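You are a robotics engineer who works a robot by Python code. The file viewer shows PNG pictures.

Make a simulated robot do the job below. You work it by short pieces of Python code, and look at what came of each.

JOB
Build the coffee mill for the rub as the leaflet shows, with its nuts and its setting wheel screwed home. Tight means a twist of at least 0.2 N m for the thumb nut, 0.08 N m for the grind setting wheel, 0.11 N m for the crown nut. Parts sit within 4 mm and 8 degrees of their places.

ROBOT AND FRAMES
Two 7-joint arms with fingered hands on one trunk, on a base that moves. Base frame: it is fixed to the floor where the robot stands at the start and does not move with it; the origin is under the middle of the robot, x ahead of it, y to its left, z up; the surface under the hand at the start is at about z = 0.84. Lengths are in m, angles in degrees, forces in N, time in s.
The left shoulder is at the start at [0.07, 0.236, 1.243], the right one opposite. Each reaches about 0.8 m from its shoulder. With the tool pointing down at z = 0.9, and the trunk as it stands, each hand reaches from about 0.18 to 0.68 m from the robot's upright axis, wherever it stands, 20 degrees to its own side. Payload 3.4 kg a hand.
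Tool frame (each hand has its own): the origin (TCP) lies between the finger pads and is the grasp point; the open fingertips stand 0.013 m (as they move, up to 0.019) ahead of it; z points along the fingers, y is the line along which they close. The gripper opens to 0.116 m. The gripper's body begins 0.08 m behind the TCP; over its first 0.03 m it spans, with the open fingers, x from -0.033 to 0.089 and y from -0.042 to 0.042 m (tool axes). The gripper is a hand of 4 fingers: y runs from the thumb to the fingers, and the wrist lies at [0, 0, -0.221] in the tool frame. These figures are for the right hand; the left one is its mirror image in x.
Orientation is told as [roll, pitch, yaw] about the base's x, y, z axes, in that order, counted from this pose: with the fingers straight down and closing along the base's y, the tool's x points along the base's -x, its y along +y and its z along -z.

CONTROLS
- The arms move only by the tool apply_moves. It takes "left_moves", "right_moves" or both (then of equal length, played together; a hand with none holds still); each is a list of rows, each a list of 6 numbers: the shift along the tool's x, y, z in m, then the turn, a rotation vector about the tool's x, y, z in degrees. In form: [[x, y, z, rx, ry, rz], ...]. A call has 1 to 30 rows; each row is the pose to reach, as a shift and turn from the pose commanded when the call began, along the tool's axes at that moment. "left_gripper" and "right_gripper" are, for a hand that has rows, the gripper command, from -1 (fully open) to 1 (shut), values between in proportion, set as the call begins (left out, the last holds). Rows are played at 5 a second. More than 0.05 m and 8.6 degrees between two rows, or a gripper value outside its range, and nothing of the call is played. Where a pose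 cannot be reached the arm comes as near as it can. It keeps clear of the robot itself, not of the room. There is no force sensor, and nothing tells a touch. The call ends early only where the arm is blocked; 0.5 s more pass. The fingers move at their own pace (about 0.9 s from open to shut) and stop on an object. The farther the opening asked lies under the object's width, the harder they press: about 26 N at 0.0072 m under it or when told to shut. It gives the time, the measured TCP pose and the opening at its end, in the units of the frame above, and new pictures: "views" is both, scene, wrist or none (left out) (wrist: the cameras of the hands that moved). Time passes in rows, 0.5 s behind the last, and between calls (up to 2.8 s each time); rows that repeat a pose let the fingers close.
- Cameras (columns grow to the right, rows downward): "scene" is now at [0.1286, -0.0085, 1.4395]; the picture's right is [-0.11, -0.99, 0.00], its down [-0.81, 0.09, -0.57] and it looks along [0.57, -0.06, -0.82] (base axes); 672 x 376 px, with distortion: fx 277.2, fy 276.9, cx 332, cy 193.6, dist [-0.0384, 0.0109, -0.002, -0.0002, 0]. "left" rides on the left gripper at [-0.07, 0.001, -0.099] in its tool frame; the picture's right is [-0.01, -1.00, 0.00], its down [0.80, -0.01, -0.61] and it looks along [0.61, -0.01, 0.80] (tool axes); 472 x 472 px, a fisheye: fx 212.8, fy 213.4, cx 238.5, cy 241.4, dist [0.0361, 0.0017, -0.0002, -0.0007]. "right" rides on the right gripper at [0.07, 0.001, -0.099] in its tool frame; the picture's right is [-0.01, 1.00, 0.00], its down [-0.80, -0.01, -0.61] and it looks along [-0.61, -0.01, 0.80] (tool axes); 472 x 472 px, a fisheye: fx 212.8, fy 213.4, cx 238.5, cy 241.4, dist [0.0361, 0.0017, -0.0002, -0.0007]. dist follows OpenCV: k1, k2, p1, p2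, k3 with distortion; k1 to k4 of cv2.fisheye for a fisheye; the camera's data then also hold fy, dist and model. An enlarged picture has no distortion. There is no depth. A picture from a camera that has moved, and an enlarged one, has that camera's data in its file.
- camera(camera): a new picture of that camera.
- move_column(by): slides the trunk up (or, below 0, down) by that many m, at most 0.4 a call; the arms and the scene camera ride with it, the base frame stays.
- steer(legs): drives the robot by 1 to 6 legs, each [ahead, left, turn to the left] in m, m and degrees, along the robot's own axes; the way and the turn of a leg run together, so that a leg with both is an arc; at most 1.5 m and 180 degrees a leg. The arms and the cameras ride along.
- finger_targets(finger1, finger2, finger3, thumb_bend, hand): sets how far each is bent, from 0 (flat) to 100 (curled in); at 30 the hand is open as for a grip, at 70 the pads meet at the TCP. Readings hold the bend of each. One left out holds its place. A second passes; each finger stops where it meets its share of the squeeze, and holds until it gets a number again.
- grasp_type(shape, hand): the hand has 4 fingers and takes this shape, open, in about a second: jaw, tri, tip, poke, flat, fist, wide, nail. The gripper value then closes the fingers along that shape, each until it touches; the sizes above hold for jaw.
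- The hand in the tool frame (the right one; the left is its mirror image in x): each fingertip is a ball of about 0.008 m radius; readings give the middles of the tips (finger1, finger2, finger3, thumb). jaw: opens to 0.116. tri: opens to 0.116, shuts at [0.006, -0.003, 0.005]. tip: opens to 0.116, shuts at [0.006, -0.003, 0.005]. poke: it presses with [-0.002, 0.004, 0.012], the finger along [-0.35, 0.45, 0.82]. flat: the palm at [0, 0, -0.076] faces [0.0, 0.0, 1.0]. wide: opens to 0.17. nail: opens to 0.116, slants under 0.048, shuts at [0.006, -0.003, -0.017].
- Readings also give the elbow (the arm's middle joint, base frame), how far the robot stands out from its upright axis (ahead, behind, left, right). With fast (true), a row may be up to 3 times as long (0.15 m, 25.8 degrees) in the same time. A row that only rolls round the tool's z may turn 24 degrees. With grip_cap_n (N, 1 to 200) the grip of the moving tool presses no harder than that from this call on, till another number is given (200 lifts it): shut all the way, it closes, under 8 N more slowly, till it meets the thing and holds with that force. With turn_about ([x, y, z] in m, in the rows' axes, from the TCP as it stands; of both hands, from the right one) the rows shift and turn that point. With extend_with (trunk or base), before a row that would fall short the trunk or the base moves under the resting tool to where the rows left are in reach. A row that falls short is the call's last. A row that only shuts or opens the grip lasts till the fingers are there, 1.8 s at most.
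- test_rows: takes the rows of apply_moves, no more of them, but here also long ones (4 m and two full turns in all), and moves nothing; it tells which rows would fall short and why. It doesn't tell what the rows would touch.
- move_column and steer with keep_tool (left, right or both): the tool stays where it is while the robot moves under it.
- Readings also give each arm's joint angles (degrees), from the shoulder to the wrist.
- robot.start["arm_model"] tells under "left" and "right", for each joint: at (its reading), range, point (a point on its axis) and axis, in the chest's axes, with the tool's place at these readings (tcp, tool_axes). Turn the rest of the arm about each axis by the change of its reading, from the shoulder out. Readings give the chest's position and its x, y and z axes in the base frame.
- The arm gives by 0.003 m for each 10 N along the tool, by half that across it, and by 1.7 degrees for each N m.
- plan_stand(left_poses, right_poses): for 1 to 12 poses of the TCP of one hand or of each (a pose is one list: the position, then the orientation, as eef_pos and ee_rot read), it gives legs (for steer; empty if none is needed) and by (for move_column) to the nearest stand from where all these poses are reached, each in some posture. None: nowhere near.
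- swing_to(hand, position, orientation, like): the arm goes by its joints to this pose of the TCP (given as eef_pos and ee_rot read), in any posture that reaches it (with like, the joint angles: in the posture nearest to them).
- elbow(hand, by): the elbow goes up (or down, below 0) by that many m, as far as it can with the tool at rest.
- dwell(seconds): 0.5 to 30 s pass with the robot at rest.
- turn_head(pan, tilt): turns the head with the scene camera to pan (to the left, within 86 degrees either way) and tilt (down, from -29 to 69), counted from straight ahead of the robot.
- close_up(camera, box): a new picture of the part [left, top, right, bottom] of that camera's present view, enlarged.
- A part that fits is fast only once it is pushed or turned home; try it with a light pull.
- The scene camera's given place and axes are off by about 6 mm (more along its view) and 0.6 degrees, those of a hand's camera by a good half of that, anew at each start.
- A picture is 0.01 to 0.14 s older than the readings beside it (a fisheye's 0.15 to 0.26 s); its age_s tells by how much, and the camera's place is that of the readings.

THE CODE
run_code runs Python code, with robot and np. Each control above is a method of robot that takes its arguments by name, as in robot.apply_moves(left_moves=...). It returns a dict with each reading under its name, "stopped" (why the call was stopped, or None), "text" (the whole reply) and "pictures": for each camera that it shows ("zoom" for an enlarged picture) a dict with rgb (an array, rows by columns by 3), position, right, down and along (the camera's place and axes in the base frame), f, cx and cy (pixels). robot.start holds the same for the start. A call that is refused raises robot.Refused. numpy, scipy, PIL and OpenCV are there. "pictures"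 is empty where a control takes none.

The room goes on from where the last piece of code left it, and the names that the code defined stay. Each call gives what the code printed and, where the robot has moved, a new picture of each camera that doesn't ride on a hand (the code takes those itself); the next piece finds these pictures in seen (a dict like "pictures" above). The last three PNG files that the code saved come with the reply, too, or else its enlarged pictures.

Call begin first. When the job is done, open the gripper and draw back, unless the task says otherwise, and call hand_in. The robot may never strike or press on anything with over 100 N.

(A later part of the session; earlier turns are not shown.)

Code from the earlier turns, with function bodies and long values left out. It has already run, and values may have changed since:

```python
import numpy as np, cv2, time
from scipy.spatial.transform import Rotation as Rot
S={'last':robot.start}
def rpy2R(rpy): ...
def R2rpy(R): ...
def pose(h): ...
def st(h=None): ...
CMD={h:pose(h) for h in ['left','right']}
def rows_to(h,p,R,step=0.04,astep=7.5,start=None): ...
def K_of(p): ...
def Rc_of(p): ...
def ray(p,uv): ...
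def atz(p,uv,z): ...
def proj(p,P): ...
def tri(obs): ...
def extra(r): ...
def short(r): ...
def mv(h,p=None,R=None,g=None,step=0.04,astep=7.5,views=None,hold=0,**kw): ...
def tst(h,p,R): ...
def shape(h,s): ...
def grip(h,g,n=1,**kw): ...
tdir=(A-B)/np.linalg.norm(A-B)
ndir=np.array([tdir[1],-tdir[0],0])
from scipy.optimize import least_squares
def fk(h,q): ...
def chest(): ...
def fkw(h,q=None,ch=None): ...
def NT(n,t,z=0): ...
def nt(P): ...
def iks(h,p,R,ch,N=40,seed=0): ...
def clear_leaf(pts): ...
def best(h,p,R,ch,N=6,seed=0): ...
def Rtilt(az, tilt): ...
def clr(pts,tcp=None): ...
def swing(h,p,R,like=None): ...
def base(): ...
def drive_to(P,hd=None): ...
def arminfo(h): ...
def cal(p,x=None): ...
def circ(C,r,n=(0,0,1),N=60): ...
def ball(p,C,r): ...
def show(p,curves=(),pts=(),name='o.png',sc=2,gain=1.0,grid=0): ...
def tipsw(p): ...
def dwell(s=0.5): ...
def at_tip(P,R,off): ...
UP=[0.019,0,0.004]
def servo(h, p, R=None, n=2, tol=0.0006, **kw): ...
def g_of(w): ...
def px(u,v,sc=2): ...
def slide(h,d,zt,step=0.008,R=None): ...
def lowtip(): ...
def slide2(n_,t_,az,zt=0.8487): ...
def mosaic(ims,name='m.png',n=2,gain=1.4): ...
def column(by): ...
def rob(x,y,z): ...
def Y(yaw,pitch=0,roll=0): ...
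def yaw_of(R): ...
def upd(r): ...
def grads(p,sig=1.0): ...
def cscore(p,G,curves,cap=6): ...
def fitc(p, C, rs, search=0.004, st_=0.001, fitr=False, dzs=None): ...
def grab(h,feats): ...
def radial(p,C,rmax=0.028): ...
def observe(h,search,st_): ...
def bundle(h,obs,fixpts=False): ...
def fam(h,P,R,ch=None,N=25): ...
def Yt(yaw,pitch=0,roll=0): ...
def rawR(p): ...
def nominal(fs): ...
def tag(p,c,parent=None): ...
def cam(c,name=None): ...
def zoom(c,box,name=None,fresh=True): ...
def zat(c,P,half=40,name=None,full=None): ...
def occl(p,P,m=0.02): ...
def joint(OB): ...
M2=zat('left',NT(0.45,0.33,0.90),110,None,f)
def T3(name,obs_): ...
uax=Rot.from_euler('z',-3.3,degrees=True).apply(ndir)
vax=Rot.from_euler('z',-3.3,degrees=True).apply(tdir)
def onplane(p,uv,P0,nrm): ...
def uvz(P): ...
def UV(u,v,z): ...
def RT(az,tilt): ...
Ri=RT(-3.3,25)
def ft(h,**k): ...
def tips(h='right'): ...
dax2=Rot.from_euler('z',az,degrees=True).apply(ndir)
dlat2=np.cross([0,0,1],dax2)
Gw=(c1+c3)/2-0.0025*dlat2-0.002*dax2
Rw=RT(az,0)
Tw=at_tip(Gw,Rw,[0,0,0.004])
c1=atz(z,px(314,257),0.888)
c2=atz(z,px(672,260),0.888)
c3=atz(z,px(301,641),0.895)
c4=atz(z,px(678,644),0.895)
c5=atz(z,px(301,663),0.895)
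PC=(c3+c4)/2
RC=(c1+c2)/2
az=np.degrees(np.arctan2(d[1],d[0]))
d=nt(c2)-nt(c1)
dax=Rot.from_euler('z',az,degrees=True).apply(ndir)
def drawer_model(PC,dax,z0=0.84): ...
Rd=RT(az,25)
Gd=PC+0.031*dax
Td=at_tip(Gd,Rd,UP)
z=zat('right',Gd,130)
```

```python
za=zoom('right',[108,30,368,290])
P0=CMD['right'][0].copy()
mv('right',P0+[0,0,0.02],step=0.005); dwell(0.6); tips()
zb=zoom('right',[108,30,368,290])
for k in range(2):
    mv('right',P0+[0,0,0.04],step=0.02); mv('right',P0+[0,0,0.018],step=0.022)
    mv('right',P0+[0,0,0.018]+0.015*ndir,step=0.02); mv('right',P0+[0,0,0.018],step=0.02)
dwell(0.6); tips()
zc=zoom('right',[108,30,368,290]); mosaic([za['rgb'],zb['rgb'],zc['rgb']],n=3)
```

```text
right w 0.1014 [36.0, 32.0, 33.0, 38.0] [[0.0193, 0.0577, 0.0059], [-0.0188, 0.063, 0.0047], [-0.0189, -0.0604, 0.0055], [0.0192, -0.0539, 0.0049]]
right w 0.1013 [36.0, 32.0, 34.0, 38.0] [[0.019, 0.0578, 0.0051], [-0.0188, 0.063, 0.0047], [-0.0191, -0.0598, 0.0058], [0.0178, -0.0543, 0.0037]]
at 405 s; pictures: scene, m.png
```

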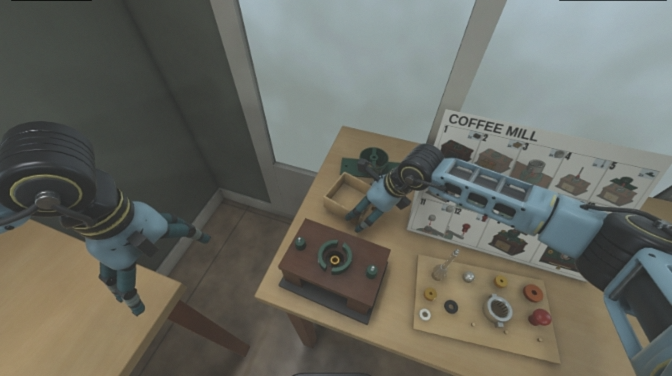

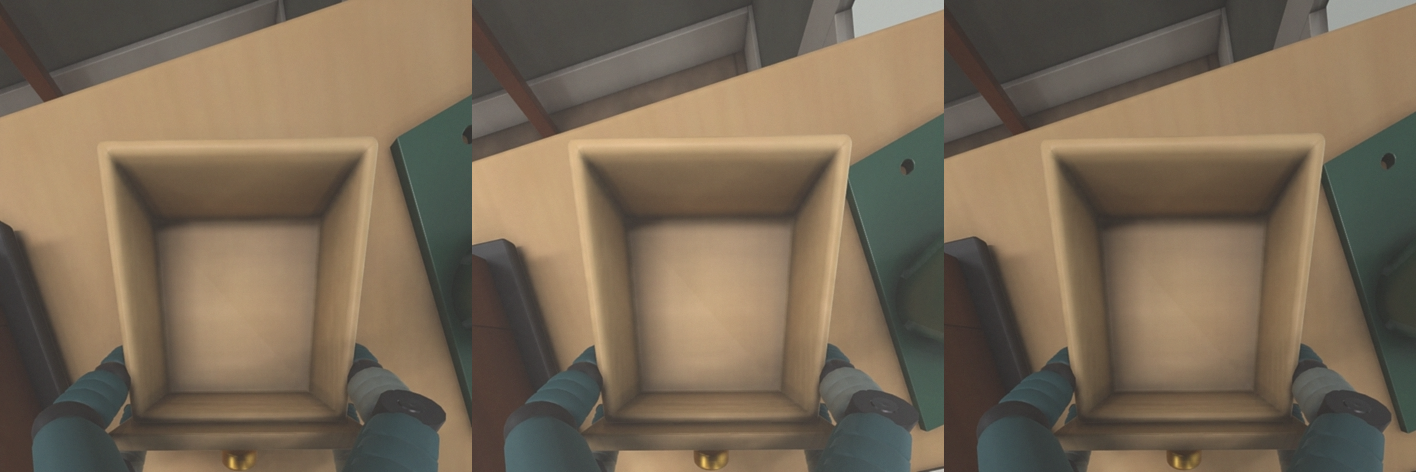

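```python
def held(h,wmin):
    w=S['last'][h+'_grip_width']
    if w<wmin: raise RuntimeError(f'lost? width {w}')
for k in range(3): mv('right',CMD['right'][0]+[0,0,0.042],step=0.01); held('right',0.098)
mv('right',NT(0.62,0.27,1.015),RT(40,25),step=0.012,astep=3); held('right',0.098)
mv('right',NT(0.56,0.23,1.015),Ri,step=0.012,astep=3); dwell(); held('right',0.098); arminfo('right'); tips()
zd=zoom('right',[108,30,368,290])
drive_to(NT(-0.12,0.30)); dwell(); held('right',0.098); arminfo('right'); tips()
ze=zoom('right',[108,30,368,290]); mosaic([zd['rgb'],ze['rgb']])
```

```text
tcp [0.5626 0.2315 1.0141] wrist [0.4666 0.236  1.2159] elbow [ 0.5188 -0.0619  1.1774] clr 0.278 [68.0, 38.5, -77.7, 126.9, -129.5, 105.6, 13.0]
right w 0.101 [36.0, 32.0, 34.0, 38.0] [[0.019, 0.0578, 0.0051], [-0.0188, 0.063, 0.0047], [-0.0191, -0.0598, 0.0058], [0.0193, -0.0544, 0.0052]]
base [-0.0031, 0.3154, -0.6] [-0.1162  0.2932  0.    ] None {}
tcp [0.325  0.3301 1.0131] wrist [0.2287 0.333  1.2165] elbow [0.2846 0.0358 1.1779] clr 0.48 [68.0, 38.5, -77.7, 126.9, -129.5, 105.6, 13.0]
right w 0.101 [36.0, 32.0, 34.0, 38.0] [[0.019, 0.0578, 0.0051], [-0.0188, 0.063, 0.0047], [-0.0191, -0.0598, 0.0058], [0.0193, -0.0544, 0.0052]]
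at 421 s; pictures: scene, m.png
```

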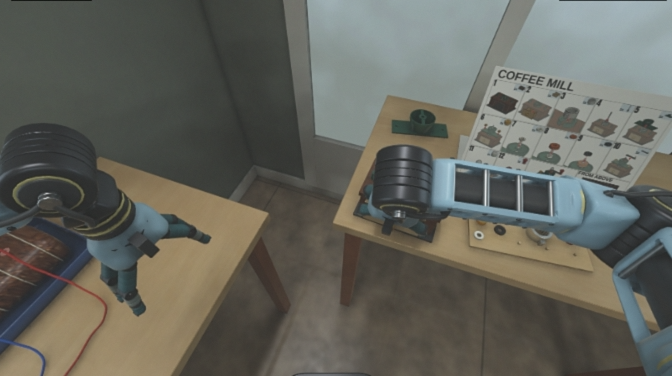

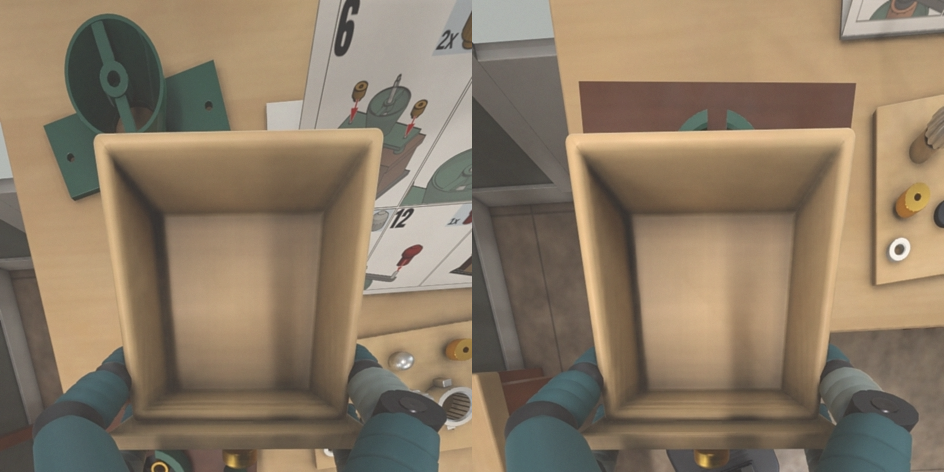

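```python
def pnp(p,pts,uvs,P0,R0_):
    pts=np.array(pts,float)
    def f(x): return (proj(p,P0+x[:3]+pts@(Rot.from_rotvec(x[3:]).as_matrix()@R0_).T)-np.array(uvs)).ravel()
    o=least_squares(f,np.zeros(6),x_scale=0.01); print('res',np.round(o.fun,1))
    return P0+o.x[:3],Rot.from_rotvec(o.x[3:]).as_matrix()@R0_
RM=np.array([uax,vax,[0,0,1]]).T
dp=[(0.1065,0.0495,0.047),(0.1065,-0.0495,0.047),(0.1015,0.0445,0.005),(0.1015,-0.0445,0.005),(0.005,0.0445,0.005),(0.005,-0.0445,0.005),(0.005,0.0445,0.047),(0.005,-0.0445,0.047)]
du=[(94,132),(384,127),(161,212),(325,210),(178,388),(313,391),(148,411),(338,414)]
P_,R_=ze['tcp']; Pd,Rdw=pnp(ze,dp,du,P_+R_@np.array(UP)-0.031*uax-[0,0,0.032],RM)
print(uvz(Pd),Rot.from_matrix(RM.T@Rdw).as_euler('xyz',degrees=True))
inP=R_.T@(Pd-P_); inR=R_.T@Rdw
def tool_for(Pobj,Robj,inP,inR): R=Robj@inR.T; return np.array(Pobj)-R@inP,R
Tp,Tr=tool_for(UV(-0.195,0,0.97),RM,inP,inR); mv('right',Tp,Tr,step=0.012,astep=3); held('right',0.098)
Tp,Tr=tool_for(UV(-0.195,0,0.855),RM,inP,inR); mv('right',Tp,Tr,step=0.012,astep=3); held('right',0.098); arminfo('right')
def LT(az,tilt):
    R=RT(az,tilt); return R@np.diag([-1.,-1,1])
tst('left',NT(0.30,0.50,0.95),LT(-80,40))
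```

```text
res [ 2.8  2.1  3.9 -1.5 -3.7  2.   0.7  0.4 -4.4  1.7 -2.8 -1.8 -0.6  0.3 -1.  -3. ]
[-0.1523  0.0006  0.9849] [-0.9806 -4.1961  0.7532]
tcp [0.2849 0.3308 0.8849] wrist [0.2028 0.3314 1.0923] elbow [0.2684 0.0374 1.1393] clr 0.475 [60.0, 36.8, -94.1, 120.9, -141.8, 90.8, 21.7]
left hand would fall short: row 2, 3 (row 2: joint 4 at its end (1 is at the shoulder); short by 0.004 m and 3.0 degrees; another posture of the arm reaches the last pose; with extend_with the robot looks for a place from which the rows are in reach)
left fingertips at the last pose, as now bent (base frame): [[0.523, 0.327, 0.957], [0.528, 0.355, 0.933], [0.399, 0.38, 0.933], [0.393, 0.352, 0.957]]
at 425 s; pictures: scene
```

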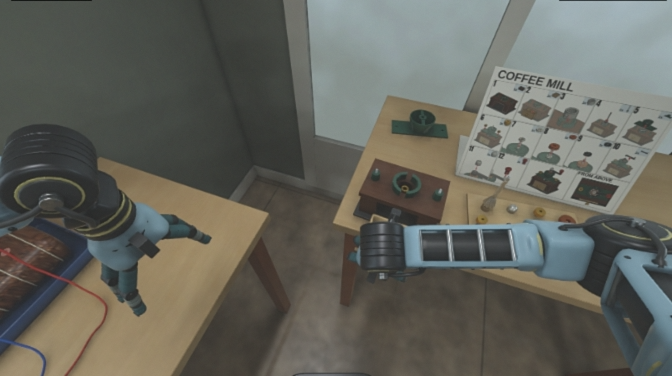

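```python
print(nt(pose('left')[0]))
mv('left',NT(0.22,0.60,1.03),Y(80))
mv('left',NT(0.33,0.50,0.93),LT(-85,40)); dwell(0.7); st('left')
f=cam('left'); zl=zat('left',UV(-0.09,0.05,0.875),70,None,f)
P_,R_=pose('right'); Pd=P_+R_@inP; Rdw=R_@inR
def box(Pd,Rdw):
    c=lambda a,b,z: Pd+Rdw@np.array([a,b,z])
    return [np.array([c(0,.0495,0),c(.1065,.0495,0),c(.1065,.0495,.047),c(0,.0495,.047),c(0,.0495,0)]),np.array([c(.1065,.0495,.047),c(.1065,-.0495,.047),c(0,-.0495,.047)])]
opening=[np.array([UV(-.055,.0537,.848),UV(-.055,.0537,.9146),UV(-.055,-.0537,.9146),UV(-.055,-.0537,.848),UV(-.055,.0537,.848)]),np.array([UV(-.072,.105,.848),UV(-.072,-.105,.848)]),np.array([UV(-.0593,.1,.9285),UV(-.0593,-.1,.9285)])]
show(zl,box(Pd,Rdw)+opening,name='o1.png',gain=1.5)
zr=zoom('right',[108,10,368,270]); show(zr,box(Pd,Rdw)+opening,name='o2.png',gain=1.4)
```

```text
[0.0773 0.6433 1.0542]
pos err left [ 0.0043 -0.0033 -0.0031] {"left joints allow a turn about the tool's z of": [200.0, -140.0]}
left [0.4912, 0.3443, 0.9288] [-0.1, -40.0, -106.2] w 0.116 jaw bend [30.0, 30.0, 30.0, 30.0] J [59.6, 30.5, -72.2, 75.5, -77.5, 69.2, -162.6]
t 433.2 stopped None chest [-0.0007, 0.3176, 1.2594] base [-0.0031, 0.3154, -0.6]
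at 433 s; pictures: scene, o1.png, o2.png
```

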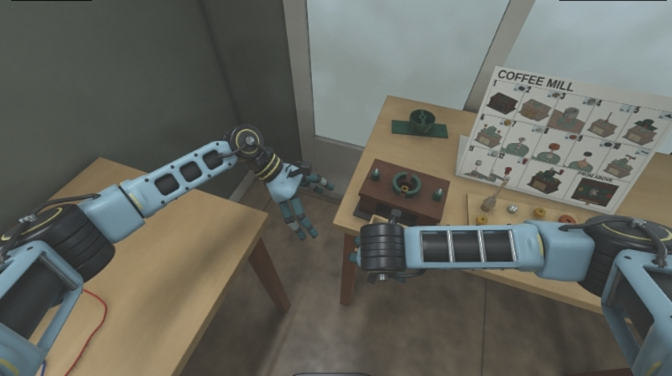

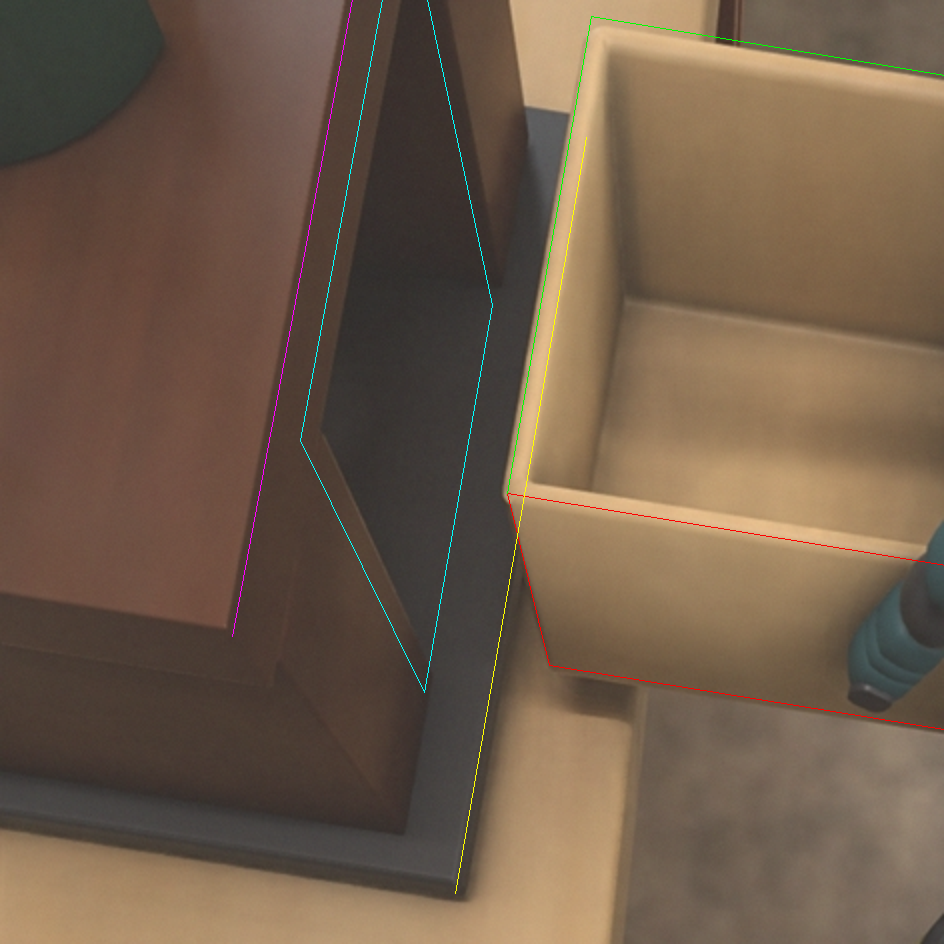

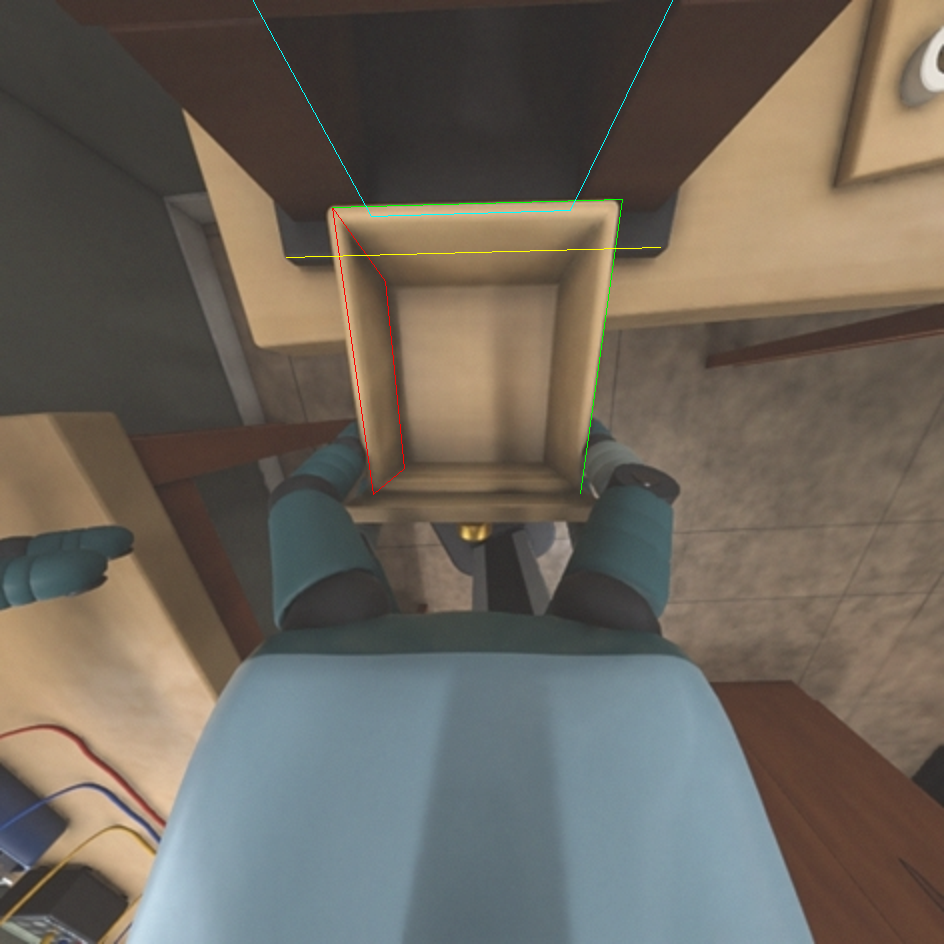

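```python
def showg(p,curves=(),pts=(),name='o.png',gam=0.5,sc=2):
    q=dict(p); a=p['rgb'].astype(float); lo,hi=np.percentile(a,0.5),np.percentile(a,99.5); q['rgb']=(np.clip((a-lo)/(hi-lo),0,1)**gam*255).astype(np.uint8)
    return show(q,curves,pts,name,sc)
zr=zat('right',UV(-0.055,0,0.865),65); showg(zr,box(Pd,Rdw)+opening,name='o2.png',gam=0.45)
showg(M2,opening,name='o1.png',gam=0.5)
```

```text
at 433 s; pictures: o2.png, o1.png
```

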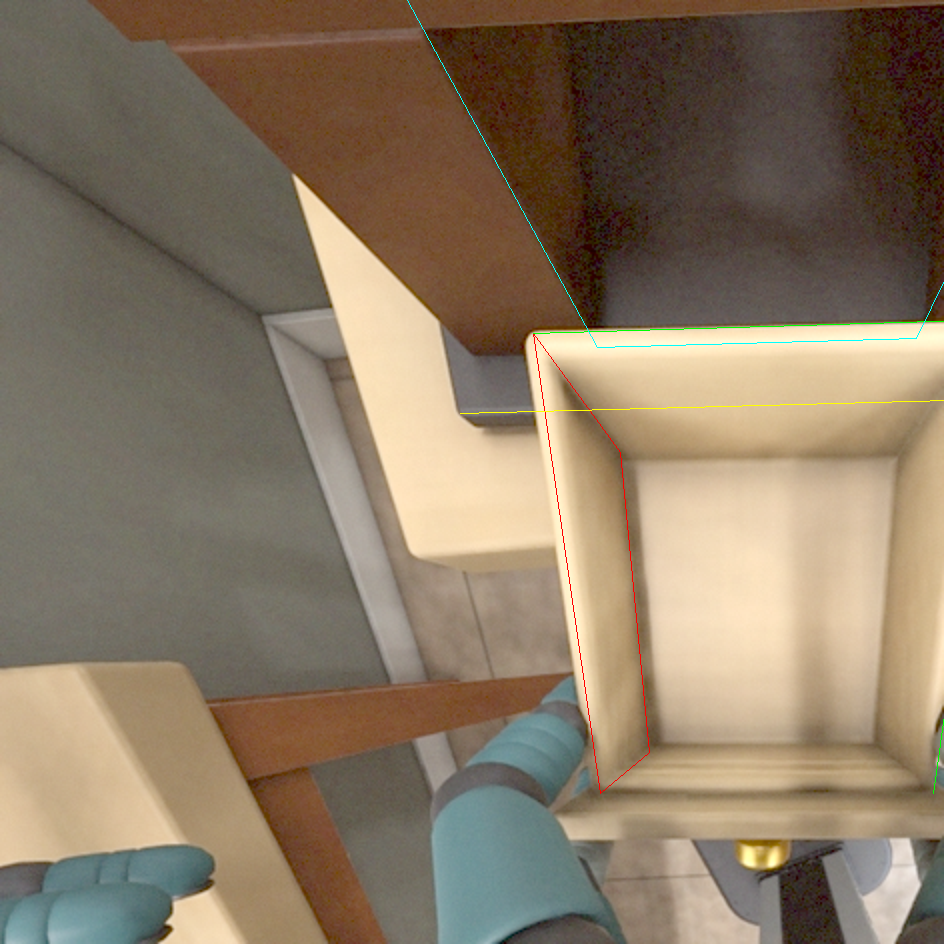

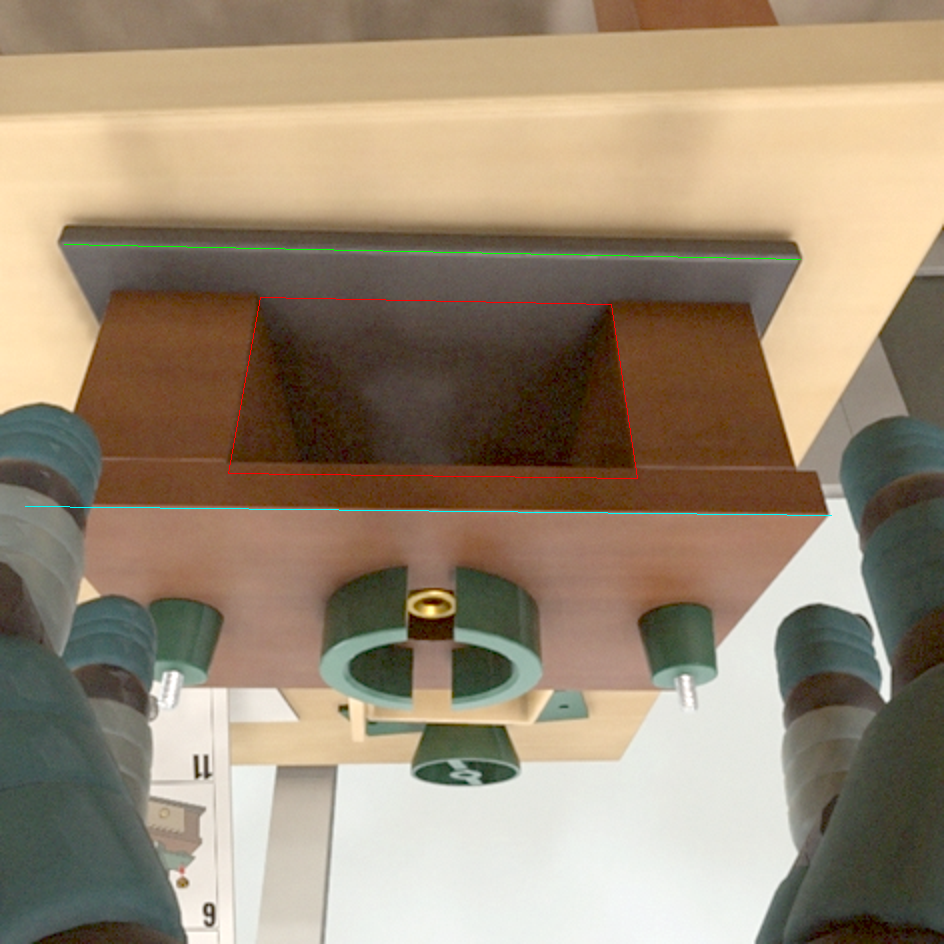

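```python
def objpose(h,inP,inR): P_,R_=pose(h); return P_+R_@inP,R_@inR
Tp,Tr=tool_for(UV(-0.175,0,0.8525),RM,inP,inR); mv('right',Tp,Tr,step=0.008); print(servo('right',Tp))
Tp,Tr=tool_for(UV(-0.135,0,0.8525),RM,inP,inR); mv('right',CMD['right'][0]+0.04*uax,step=0.005); dwell(); print(pose('right')[0]-Tp); tips()
Pd,Rdw=objpose('right',inP,inR); print(uvz(Pd))
zl=zat('left',UV(-0.075,0.05,0.875),70); showg(zl,box(Pd,Rdw)+opening,name='o1.png',gam=0.7)
zr=zoom('right',[138,50,338,250]); showg(zr,box(Pd,Rdw)+opening,name='o2.png',gam=0.7)
```

```text
[ 0.     -0.0012  0.0001]
[-0.0006 -0.0007 -0.0016]
right w 0.1011 [36.0, 32.0, 34.0, 38.0] [[0.0186, 0.0583, 0.0058], [-0.0192, 0.0616, 0.0052], [-0.0191, -0.0598, 0.0058], [0.0193, -0.0544, 0.0052]]
[-0.1353 -0.0009  0.8509]
at 442 s; pictures: scene, o1.png, o2.png
```

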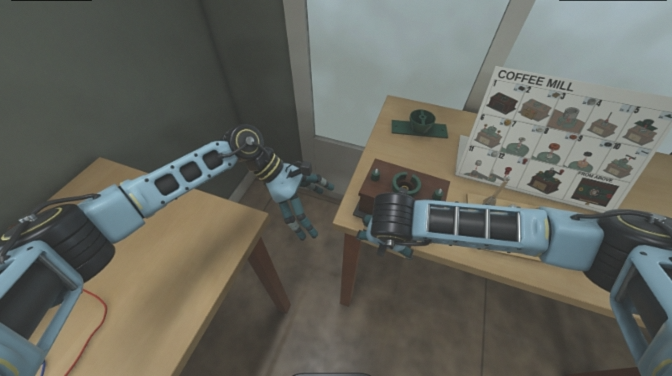

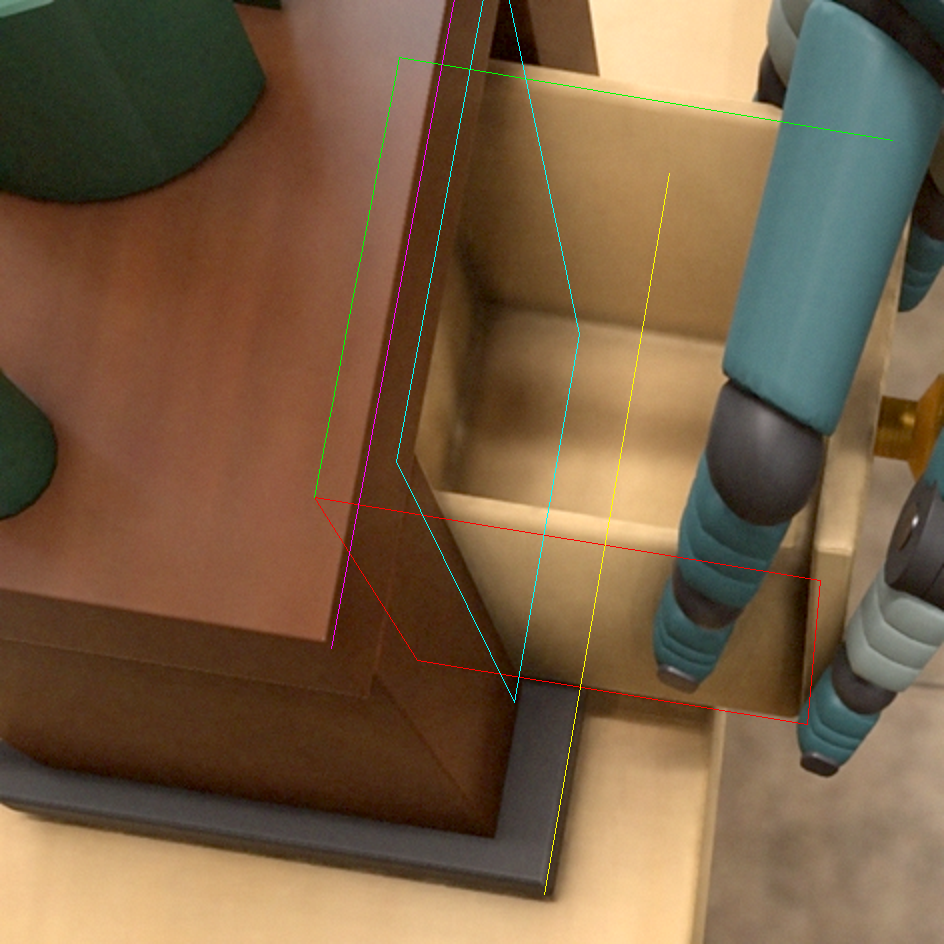

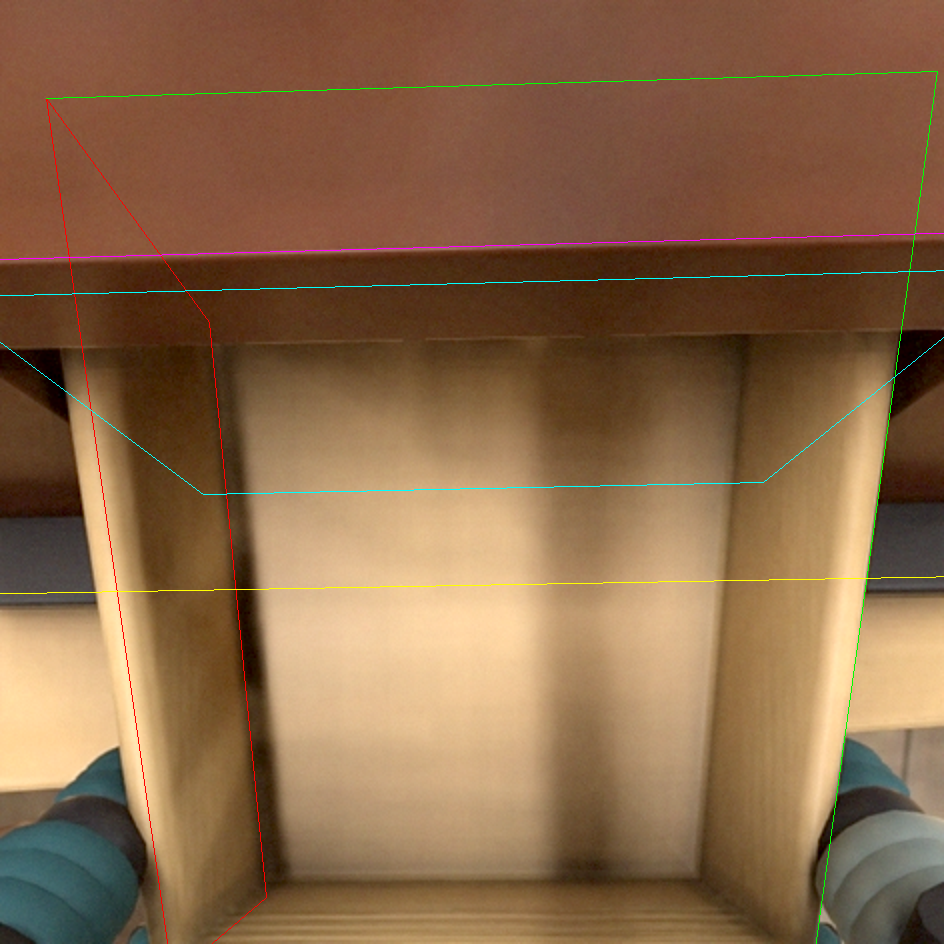

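```python
c0=CMD['right'][0]-pose('right')[0]
mv('right',CMD['right'][0]+0.034*uax,step=0.004); dwell(); print(CMD['right'][0]-pose('right')[0]-c0); tips()
Pd,Rdw=objpose('right',inP,inR); print(uvz(Pd))
zl=zat('left',UV(-0.075,0.05,0.875),70); showg(zl,box(Pd,Rdw)+opening,name='o1.png',gam=0.7)
```

```text
[-0.0009 -0.0004 -0.0001]
right w 0.1011 [36.0, 32.0, 34.0, 38.0] [[0.0196, 0.0588, 0.0052], [-0.0192, 0.0616, 0.0052], [-0.0191, -0.0598, 0.0058], [0.0193, -0.0544, 0.0052]]
[-0.1007 -0.0002  0.851 ]
at 445 s; pictures: scene, o1.png
```

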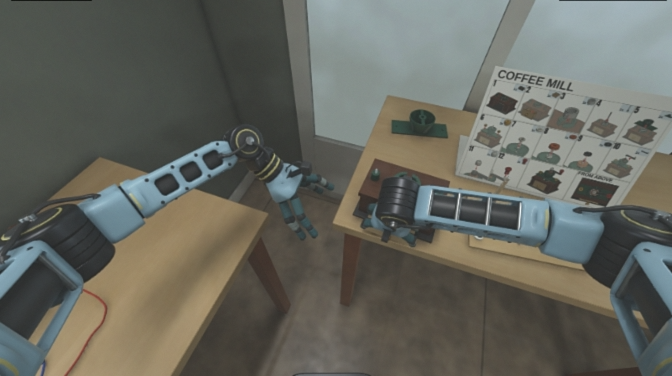

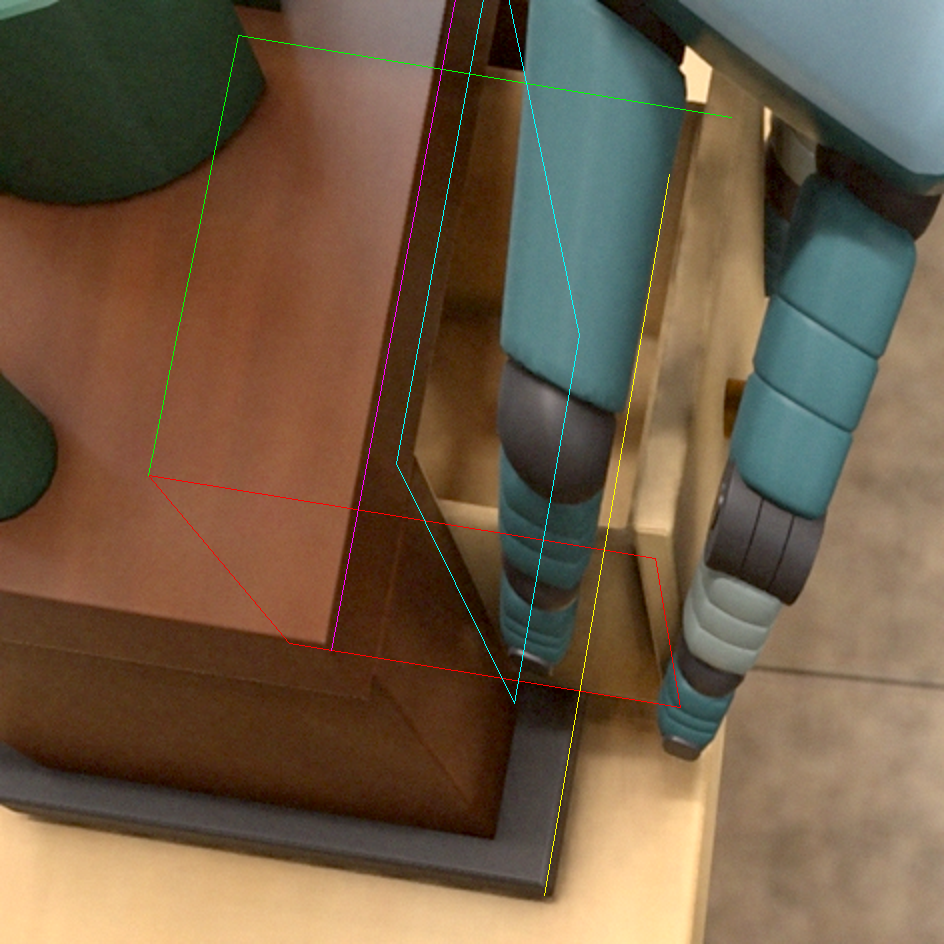

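```python
mv('right',CMD['right'][0]-[0,0,0.0015]); grip('right',-0.6,4); dwell()
zl=zat('left',UV(-0.075,0.05,0.875),70); a=showg(zl,name=None,gam=0.7,sc=1)
mv('right',CMD['right'][0]-0.05*uax+[0,0,0.05],step=0.012); dwell()
shape('right','jaw'); grip('right',g_of(0.05),2)
Rp=RT(-3.3,35)
mv('right',at_tip(UV(-0.135,0,0.882),Rp,UP),Rp,step=0.015); dwell(); arminfo('right')
zl=zat('left',UV(-0.075,0.05,0.875),70); b=showg(zl,name=None,gam=0.7,sc=1); mosaic([a,b],gain=1)
zr=zoom('right',[138,90,338,290]); showg(zr,opening+[np.array([UV(u_,-.057,.903),UV(u_,.057,.903)]) for u_ in (-0.10,)],name='o2.png',gam=0.7)
```

```text
tcp [0.3151 0.3254 0.8761] wrist [0.1872 0.3342 1.0594] elbow [0.2745 0.0532 1.1391] clr 0.469 [62.5, 33.8, -103.0, 118.7, -155.7, 93.8, 27.7]
at 454 s; pictures: scene, m.png, o2.png
```

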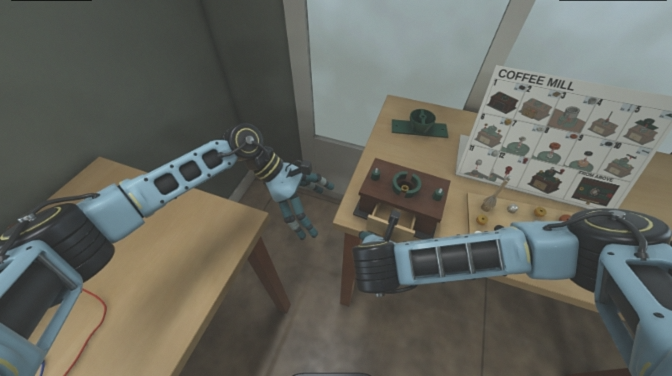

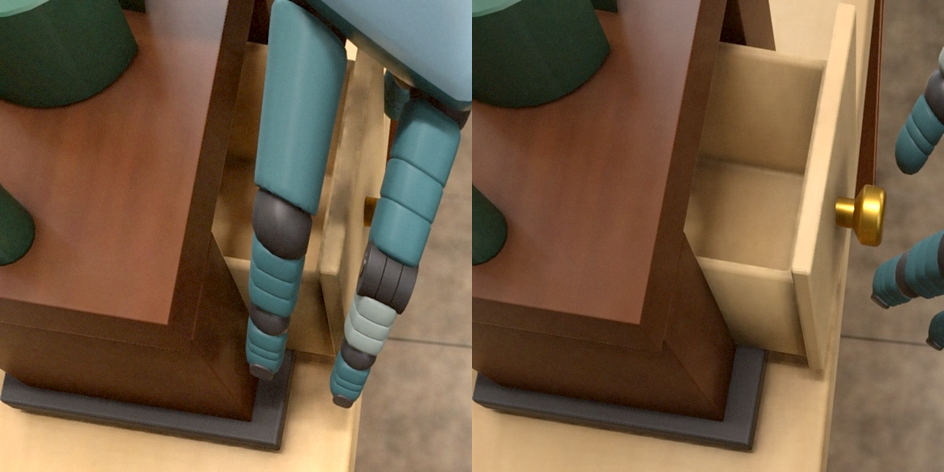

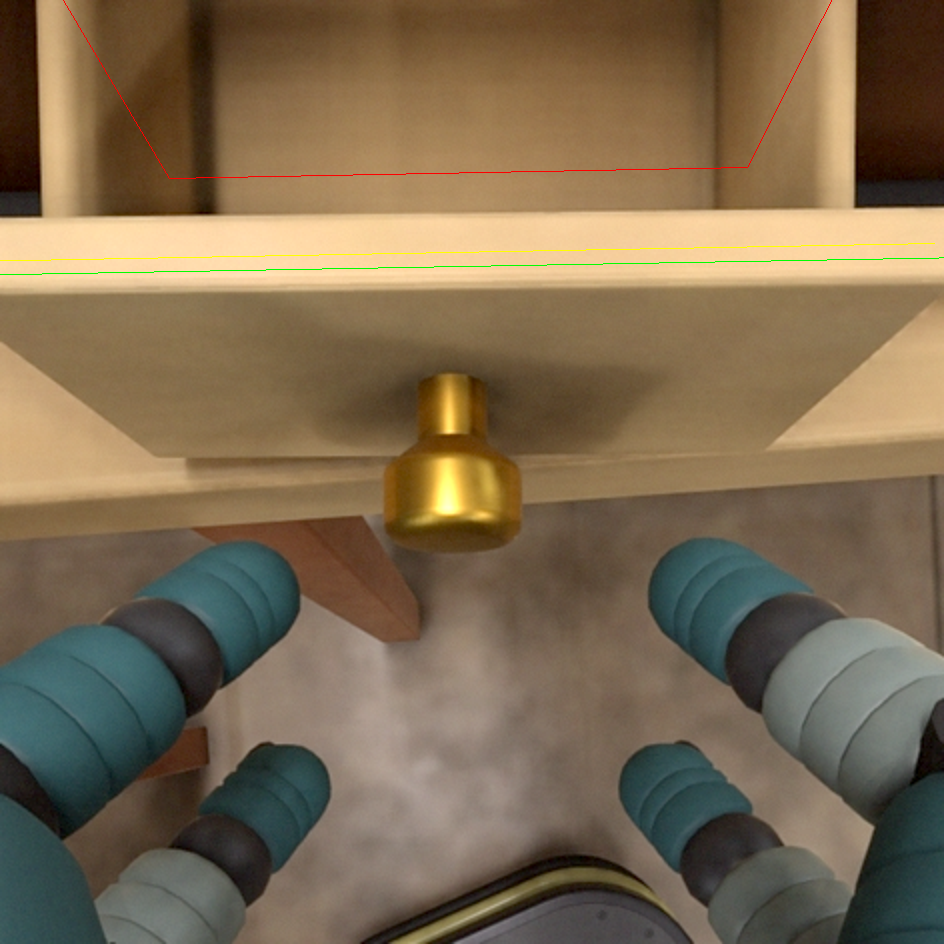

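```python
def uptip(h='right'): P_,R_=pose(h); return P_+R_@np.array(UP)
mv('right',at_tip(UV(-0.115,0.001,0.881),Rp,UP),Rp,step=0.008)
mv('right',at_tip(UV(-0.079,0.001,0.881),Rp,UP),Rp,step=0.004); dwell(); print(uvz(uptip())); tips()
zl=zat('left',UV(-0.065,0.05,0.885),50); showg(zl,opening,name='o1.png',gam=0.7)
zr=zoom('right',[138,90,338,290]); showg(zr,opening,name='o2.png',gam=0.7)
```

```text
[-0.0795  0.0015  0.8814]
right w 0.0501 [53.0, 53.0, 53.0, 53.0] [[0.0189, 0.0316, 0.0048], [-0.019, 0.0326, 0.0044], [-0.0194, -0.033, 0.0054], [0.0179, -0.0335, 0.0046]]
at 458 s; pictures: scene, o1.png, o2.png
```

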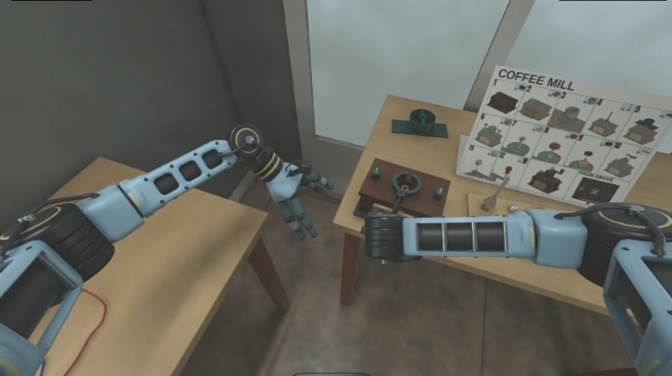

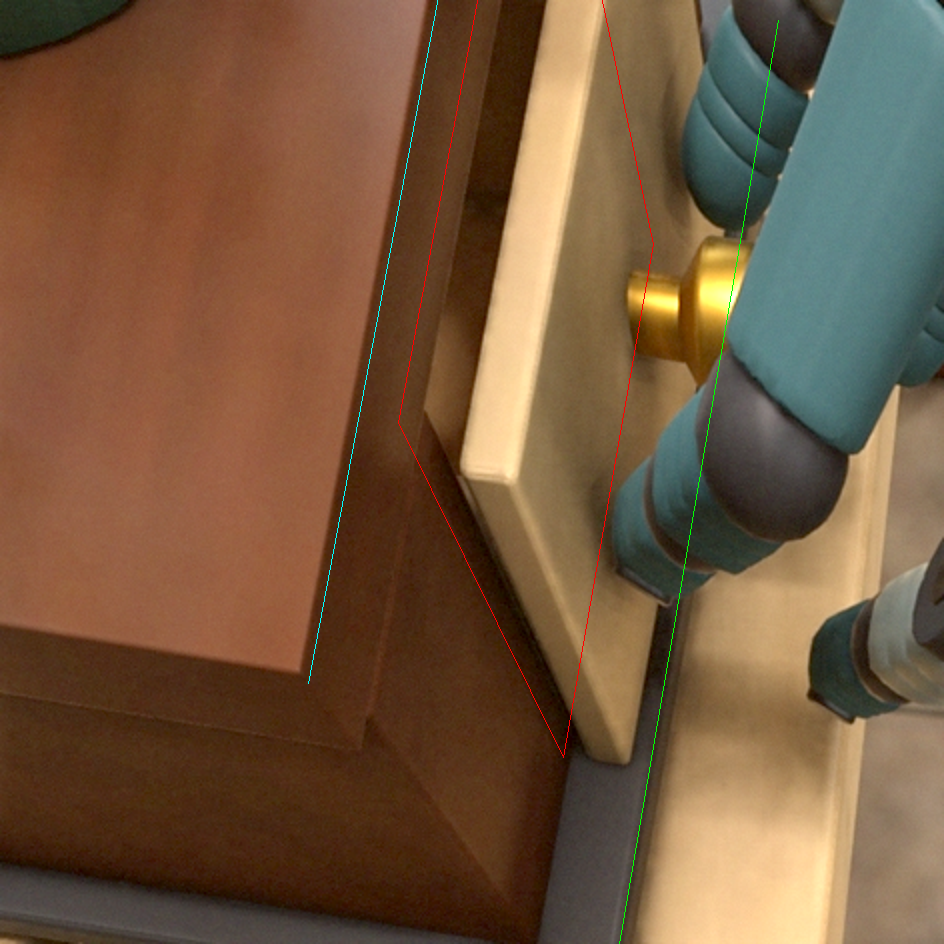

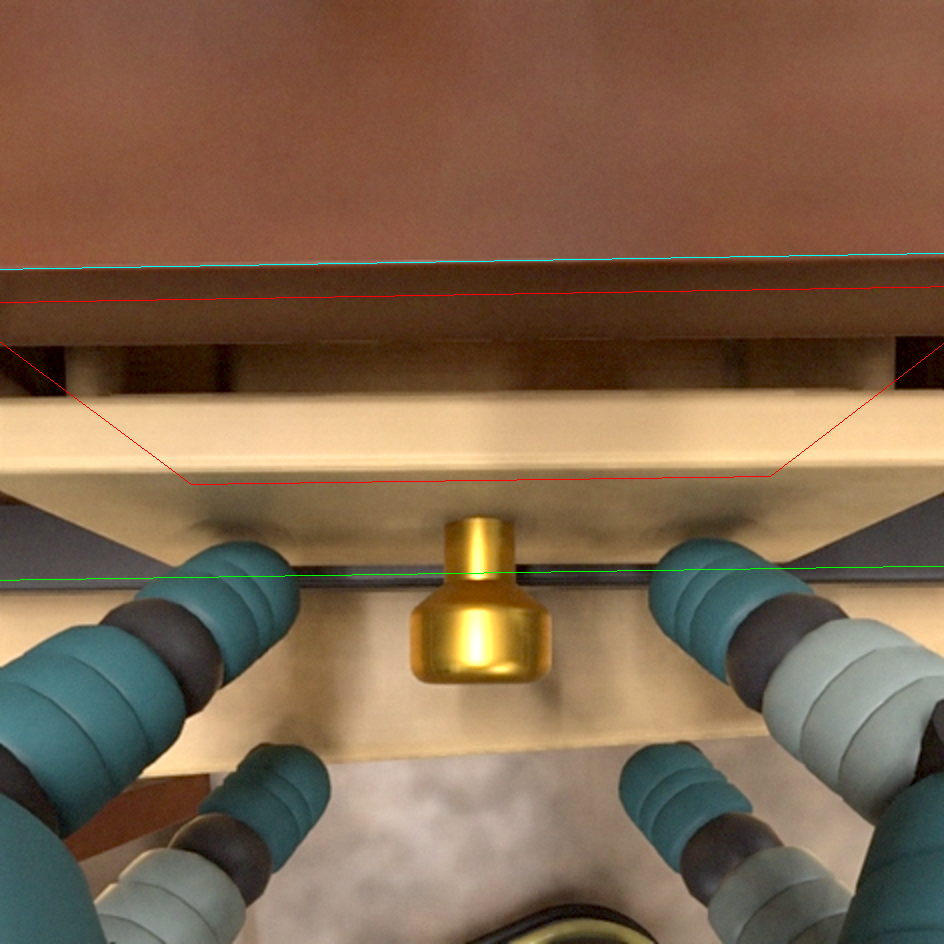

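```python
def shift(a,b,c,h=25,s=20):
    u,v=int(c[0]),int(c[1]); A=cv2.cvtColor(a,cv2.COLOR_RGB2GRAY).astype(np.float32); B=cv2.cvtColor(b,cv2.COLOR_RGB2GRAY).astype(np.float32)
    t=A[v-h:v+h,u-h:u+h]; w=B[v-h-s:v+h+s,u-h-s:u+h+s]; m=cv2.matchTemplate(w,t,cv2.TM_CCOEFF_NORMED); j,i=np.unravel_index(m.argmax(),m.shape)
    def sub(x0,x1,x2): d=x0-2*x1+x2; return 0 if d==0 else 0.5*(x0-x2)/d
    di=sub(*m[j,i-1:i+2]) if 0<i<m.shape[1]-1 else 0; dj=sub(*m[j-1:j+2,i]) if 0<j<m.shape[0]-1 else 0
    return np.round([i-s+di,j-s+dj,m.max()],2)
fl=cam('left'); u,v=proj(fl,UV(-0.065,0.05,0.885)); BOX=[u-50,v-50,u+50,v+50]
z0=zoom('left',BOX); print('mm/px',np.linalg.norm(z0['position']-UV(-0.06,0.057,0.9))/z0['f']*1000)
for k in range(4):
    mv('right',CMD['right'][0]+0.002*uax); dwell(0.6); z1=zoom('left',BOX)
    a,b=shift(z0['rgb'],z1['rgb'],(243,238),s=35),shift(z0['rgb'],z1['rgb'],(152,335)); print(k,uvz(uptip()),'panel',a,'housing',b)
    if abs(b[0])>1.5: break
showg(z1,opening,name='o1.png',gam=0.7)
```

```text
mm/px 0.3991831436671736
0 [-0.0768  0.0021  0.8829] panel [-7.76 -1.56  0.99] housing [0.01 0.31 0.99]
1 [-0.0764  0.001   0.8812] panel [-11.16  -3.01   0.98] housing [-0.23  0.01  0.99]
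2 [-0.076   0.001   0.8815] panel [-12.    -2.89   0.98] housing [-1.08  0.05  0.99]
3 [-0.0765  0.0007  0.8816] panel [-14.21  -2.36   0.98] housing [-3.32  0.05  0.99]
at 463 s; pictures: scene, o1.png
```

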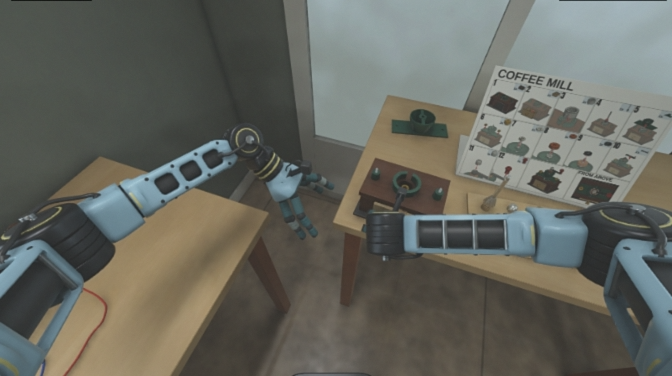

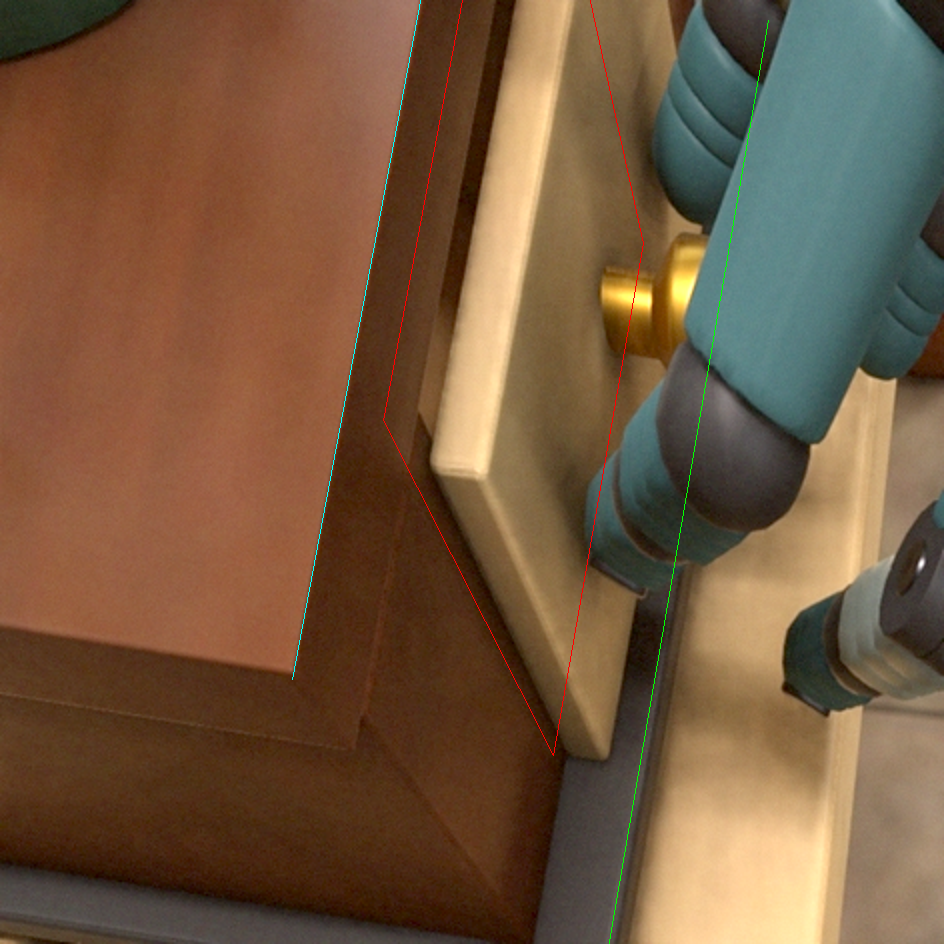

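```python
mv('right',CMD['right'][0]-0.03*uax,step=0.008); mv('right',CMD['right'][0]+[0,0,0.16],step=0.03)
mv('right',NT(0.30,0.20,1.05),Y(150),g=-1)
mv('left',NT(0.24,0.60,1.05),Y(80))
drive_to(NT(0.05,0.28),-11); column(0.03); st()
HV=[]
for P,yw in [((0.47,0.30,1.02),150),((0.47,0.31,1.02),90),((0.48,0.30,1.02),230)]:
    mv('right',NT(*P),Y(yw)); dwell(0.7); f=cam('right'); HV.append((f,zat('right',UV(0,0,0.94),50,None,f)))
print(S['last']['right_joint angles'])
mosaic([show(q,[circ(UV(0,0,0.945),0.032),circ(UV(0,0,0.924),0.007)],name=None,sc=1,gain=1.5) for f,q in HV],n=3,gain=1)
```

```text
base [0.1401, 0.2487, -10.8] [0.0414 0.2824 0.    ] None {}
left [0.6097, 0.3196, 1.0787] [-0.1, 0.0, 48.9] w 0.116 jaw bend [30.0, 30.0, 30.0, 30.0] J [76.1, 45.2, -72.0, 110.1, -96.8, 100.8, 32.3]
right [0.4516, -0.0508, 1.0826] [0.0, 0.0, 118.9] w 0.1156 jaw bend [30.0, 30.0, 30.0, 24.0] J [71.1, 70.0, -66.7, 132.7, -91.2, 98.4, 21.7]
t 478.2 stopped None chest [0.1465, 0.2456, 1.2879] base [0.1401, 0.2487, -10.8]
[76.7, 28.7, -83.6, 103.6, -101.6, 92.8, -55.9]
at 488 s; pictures: scene, m.png
```

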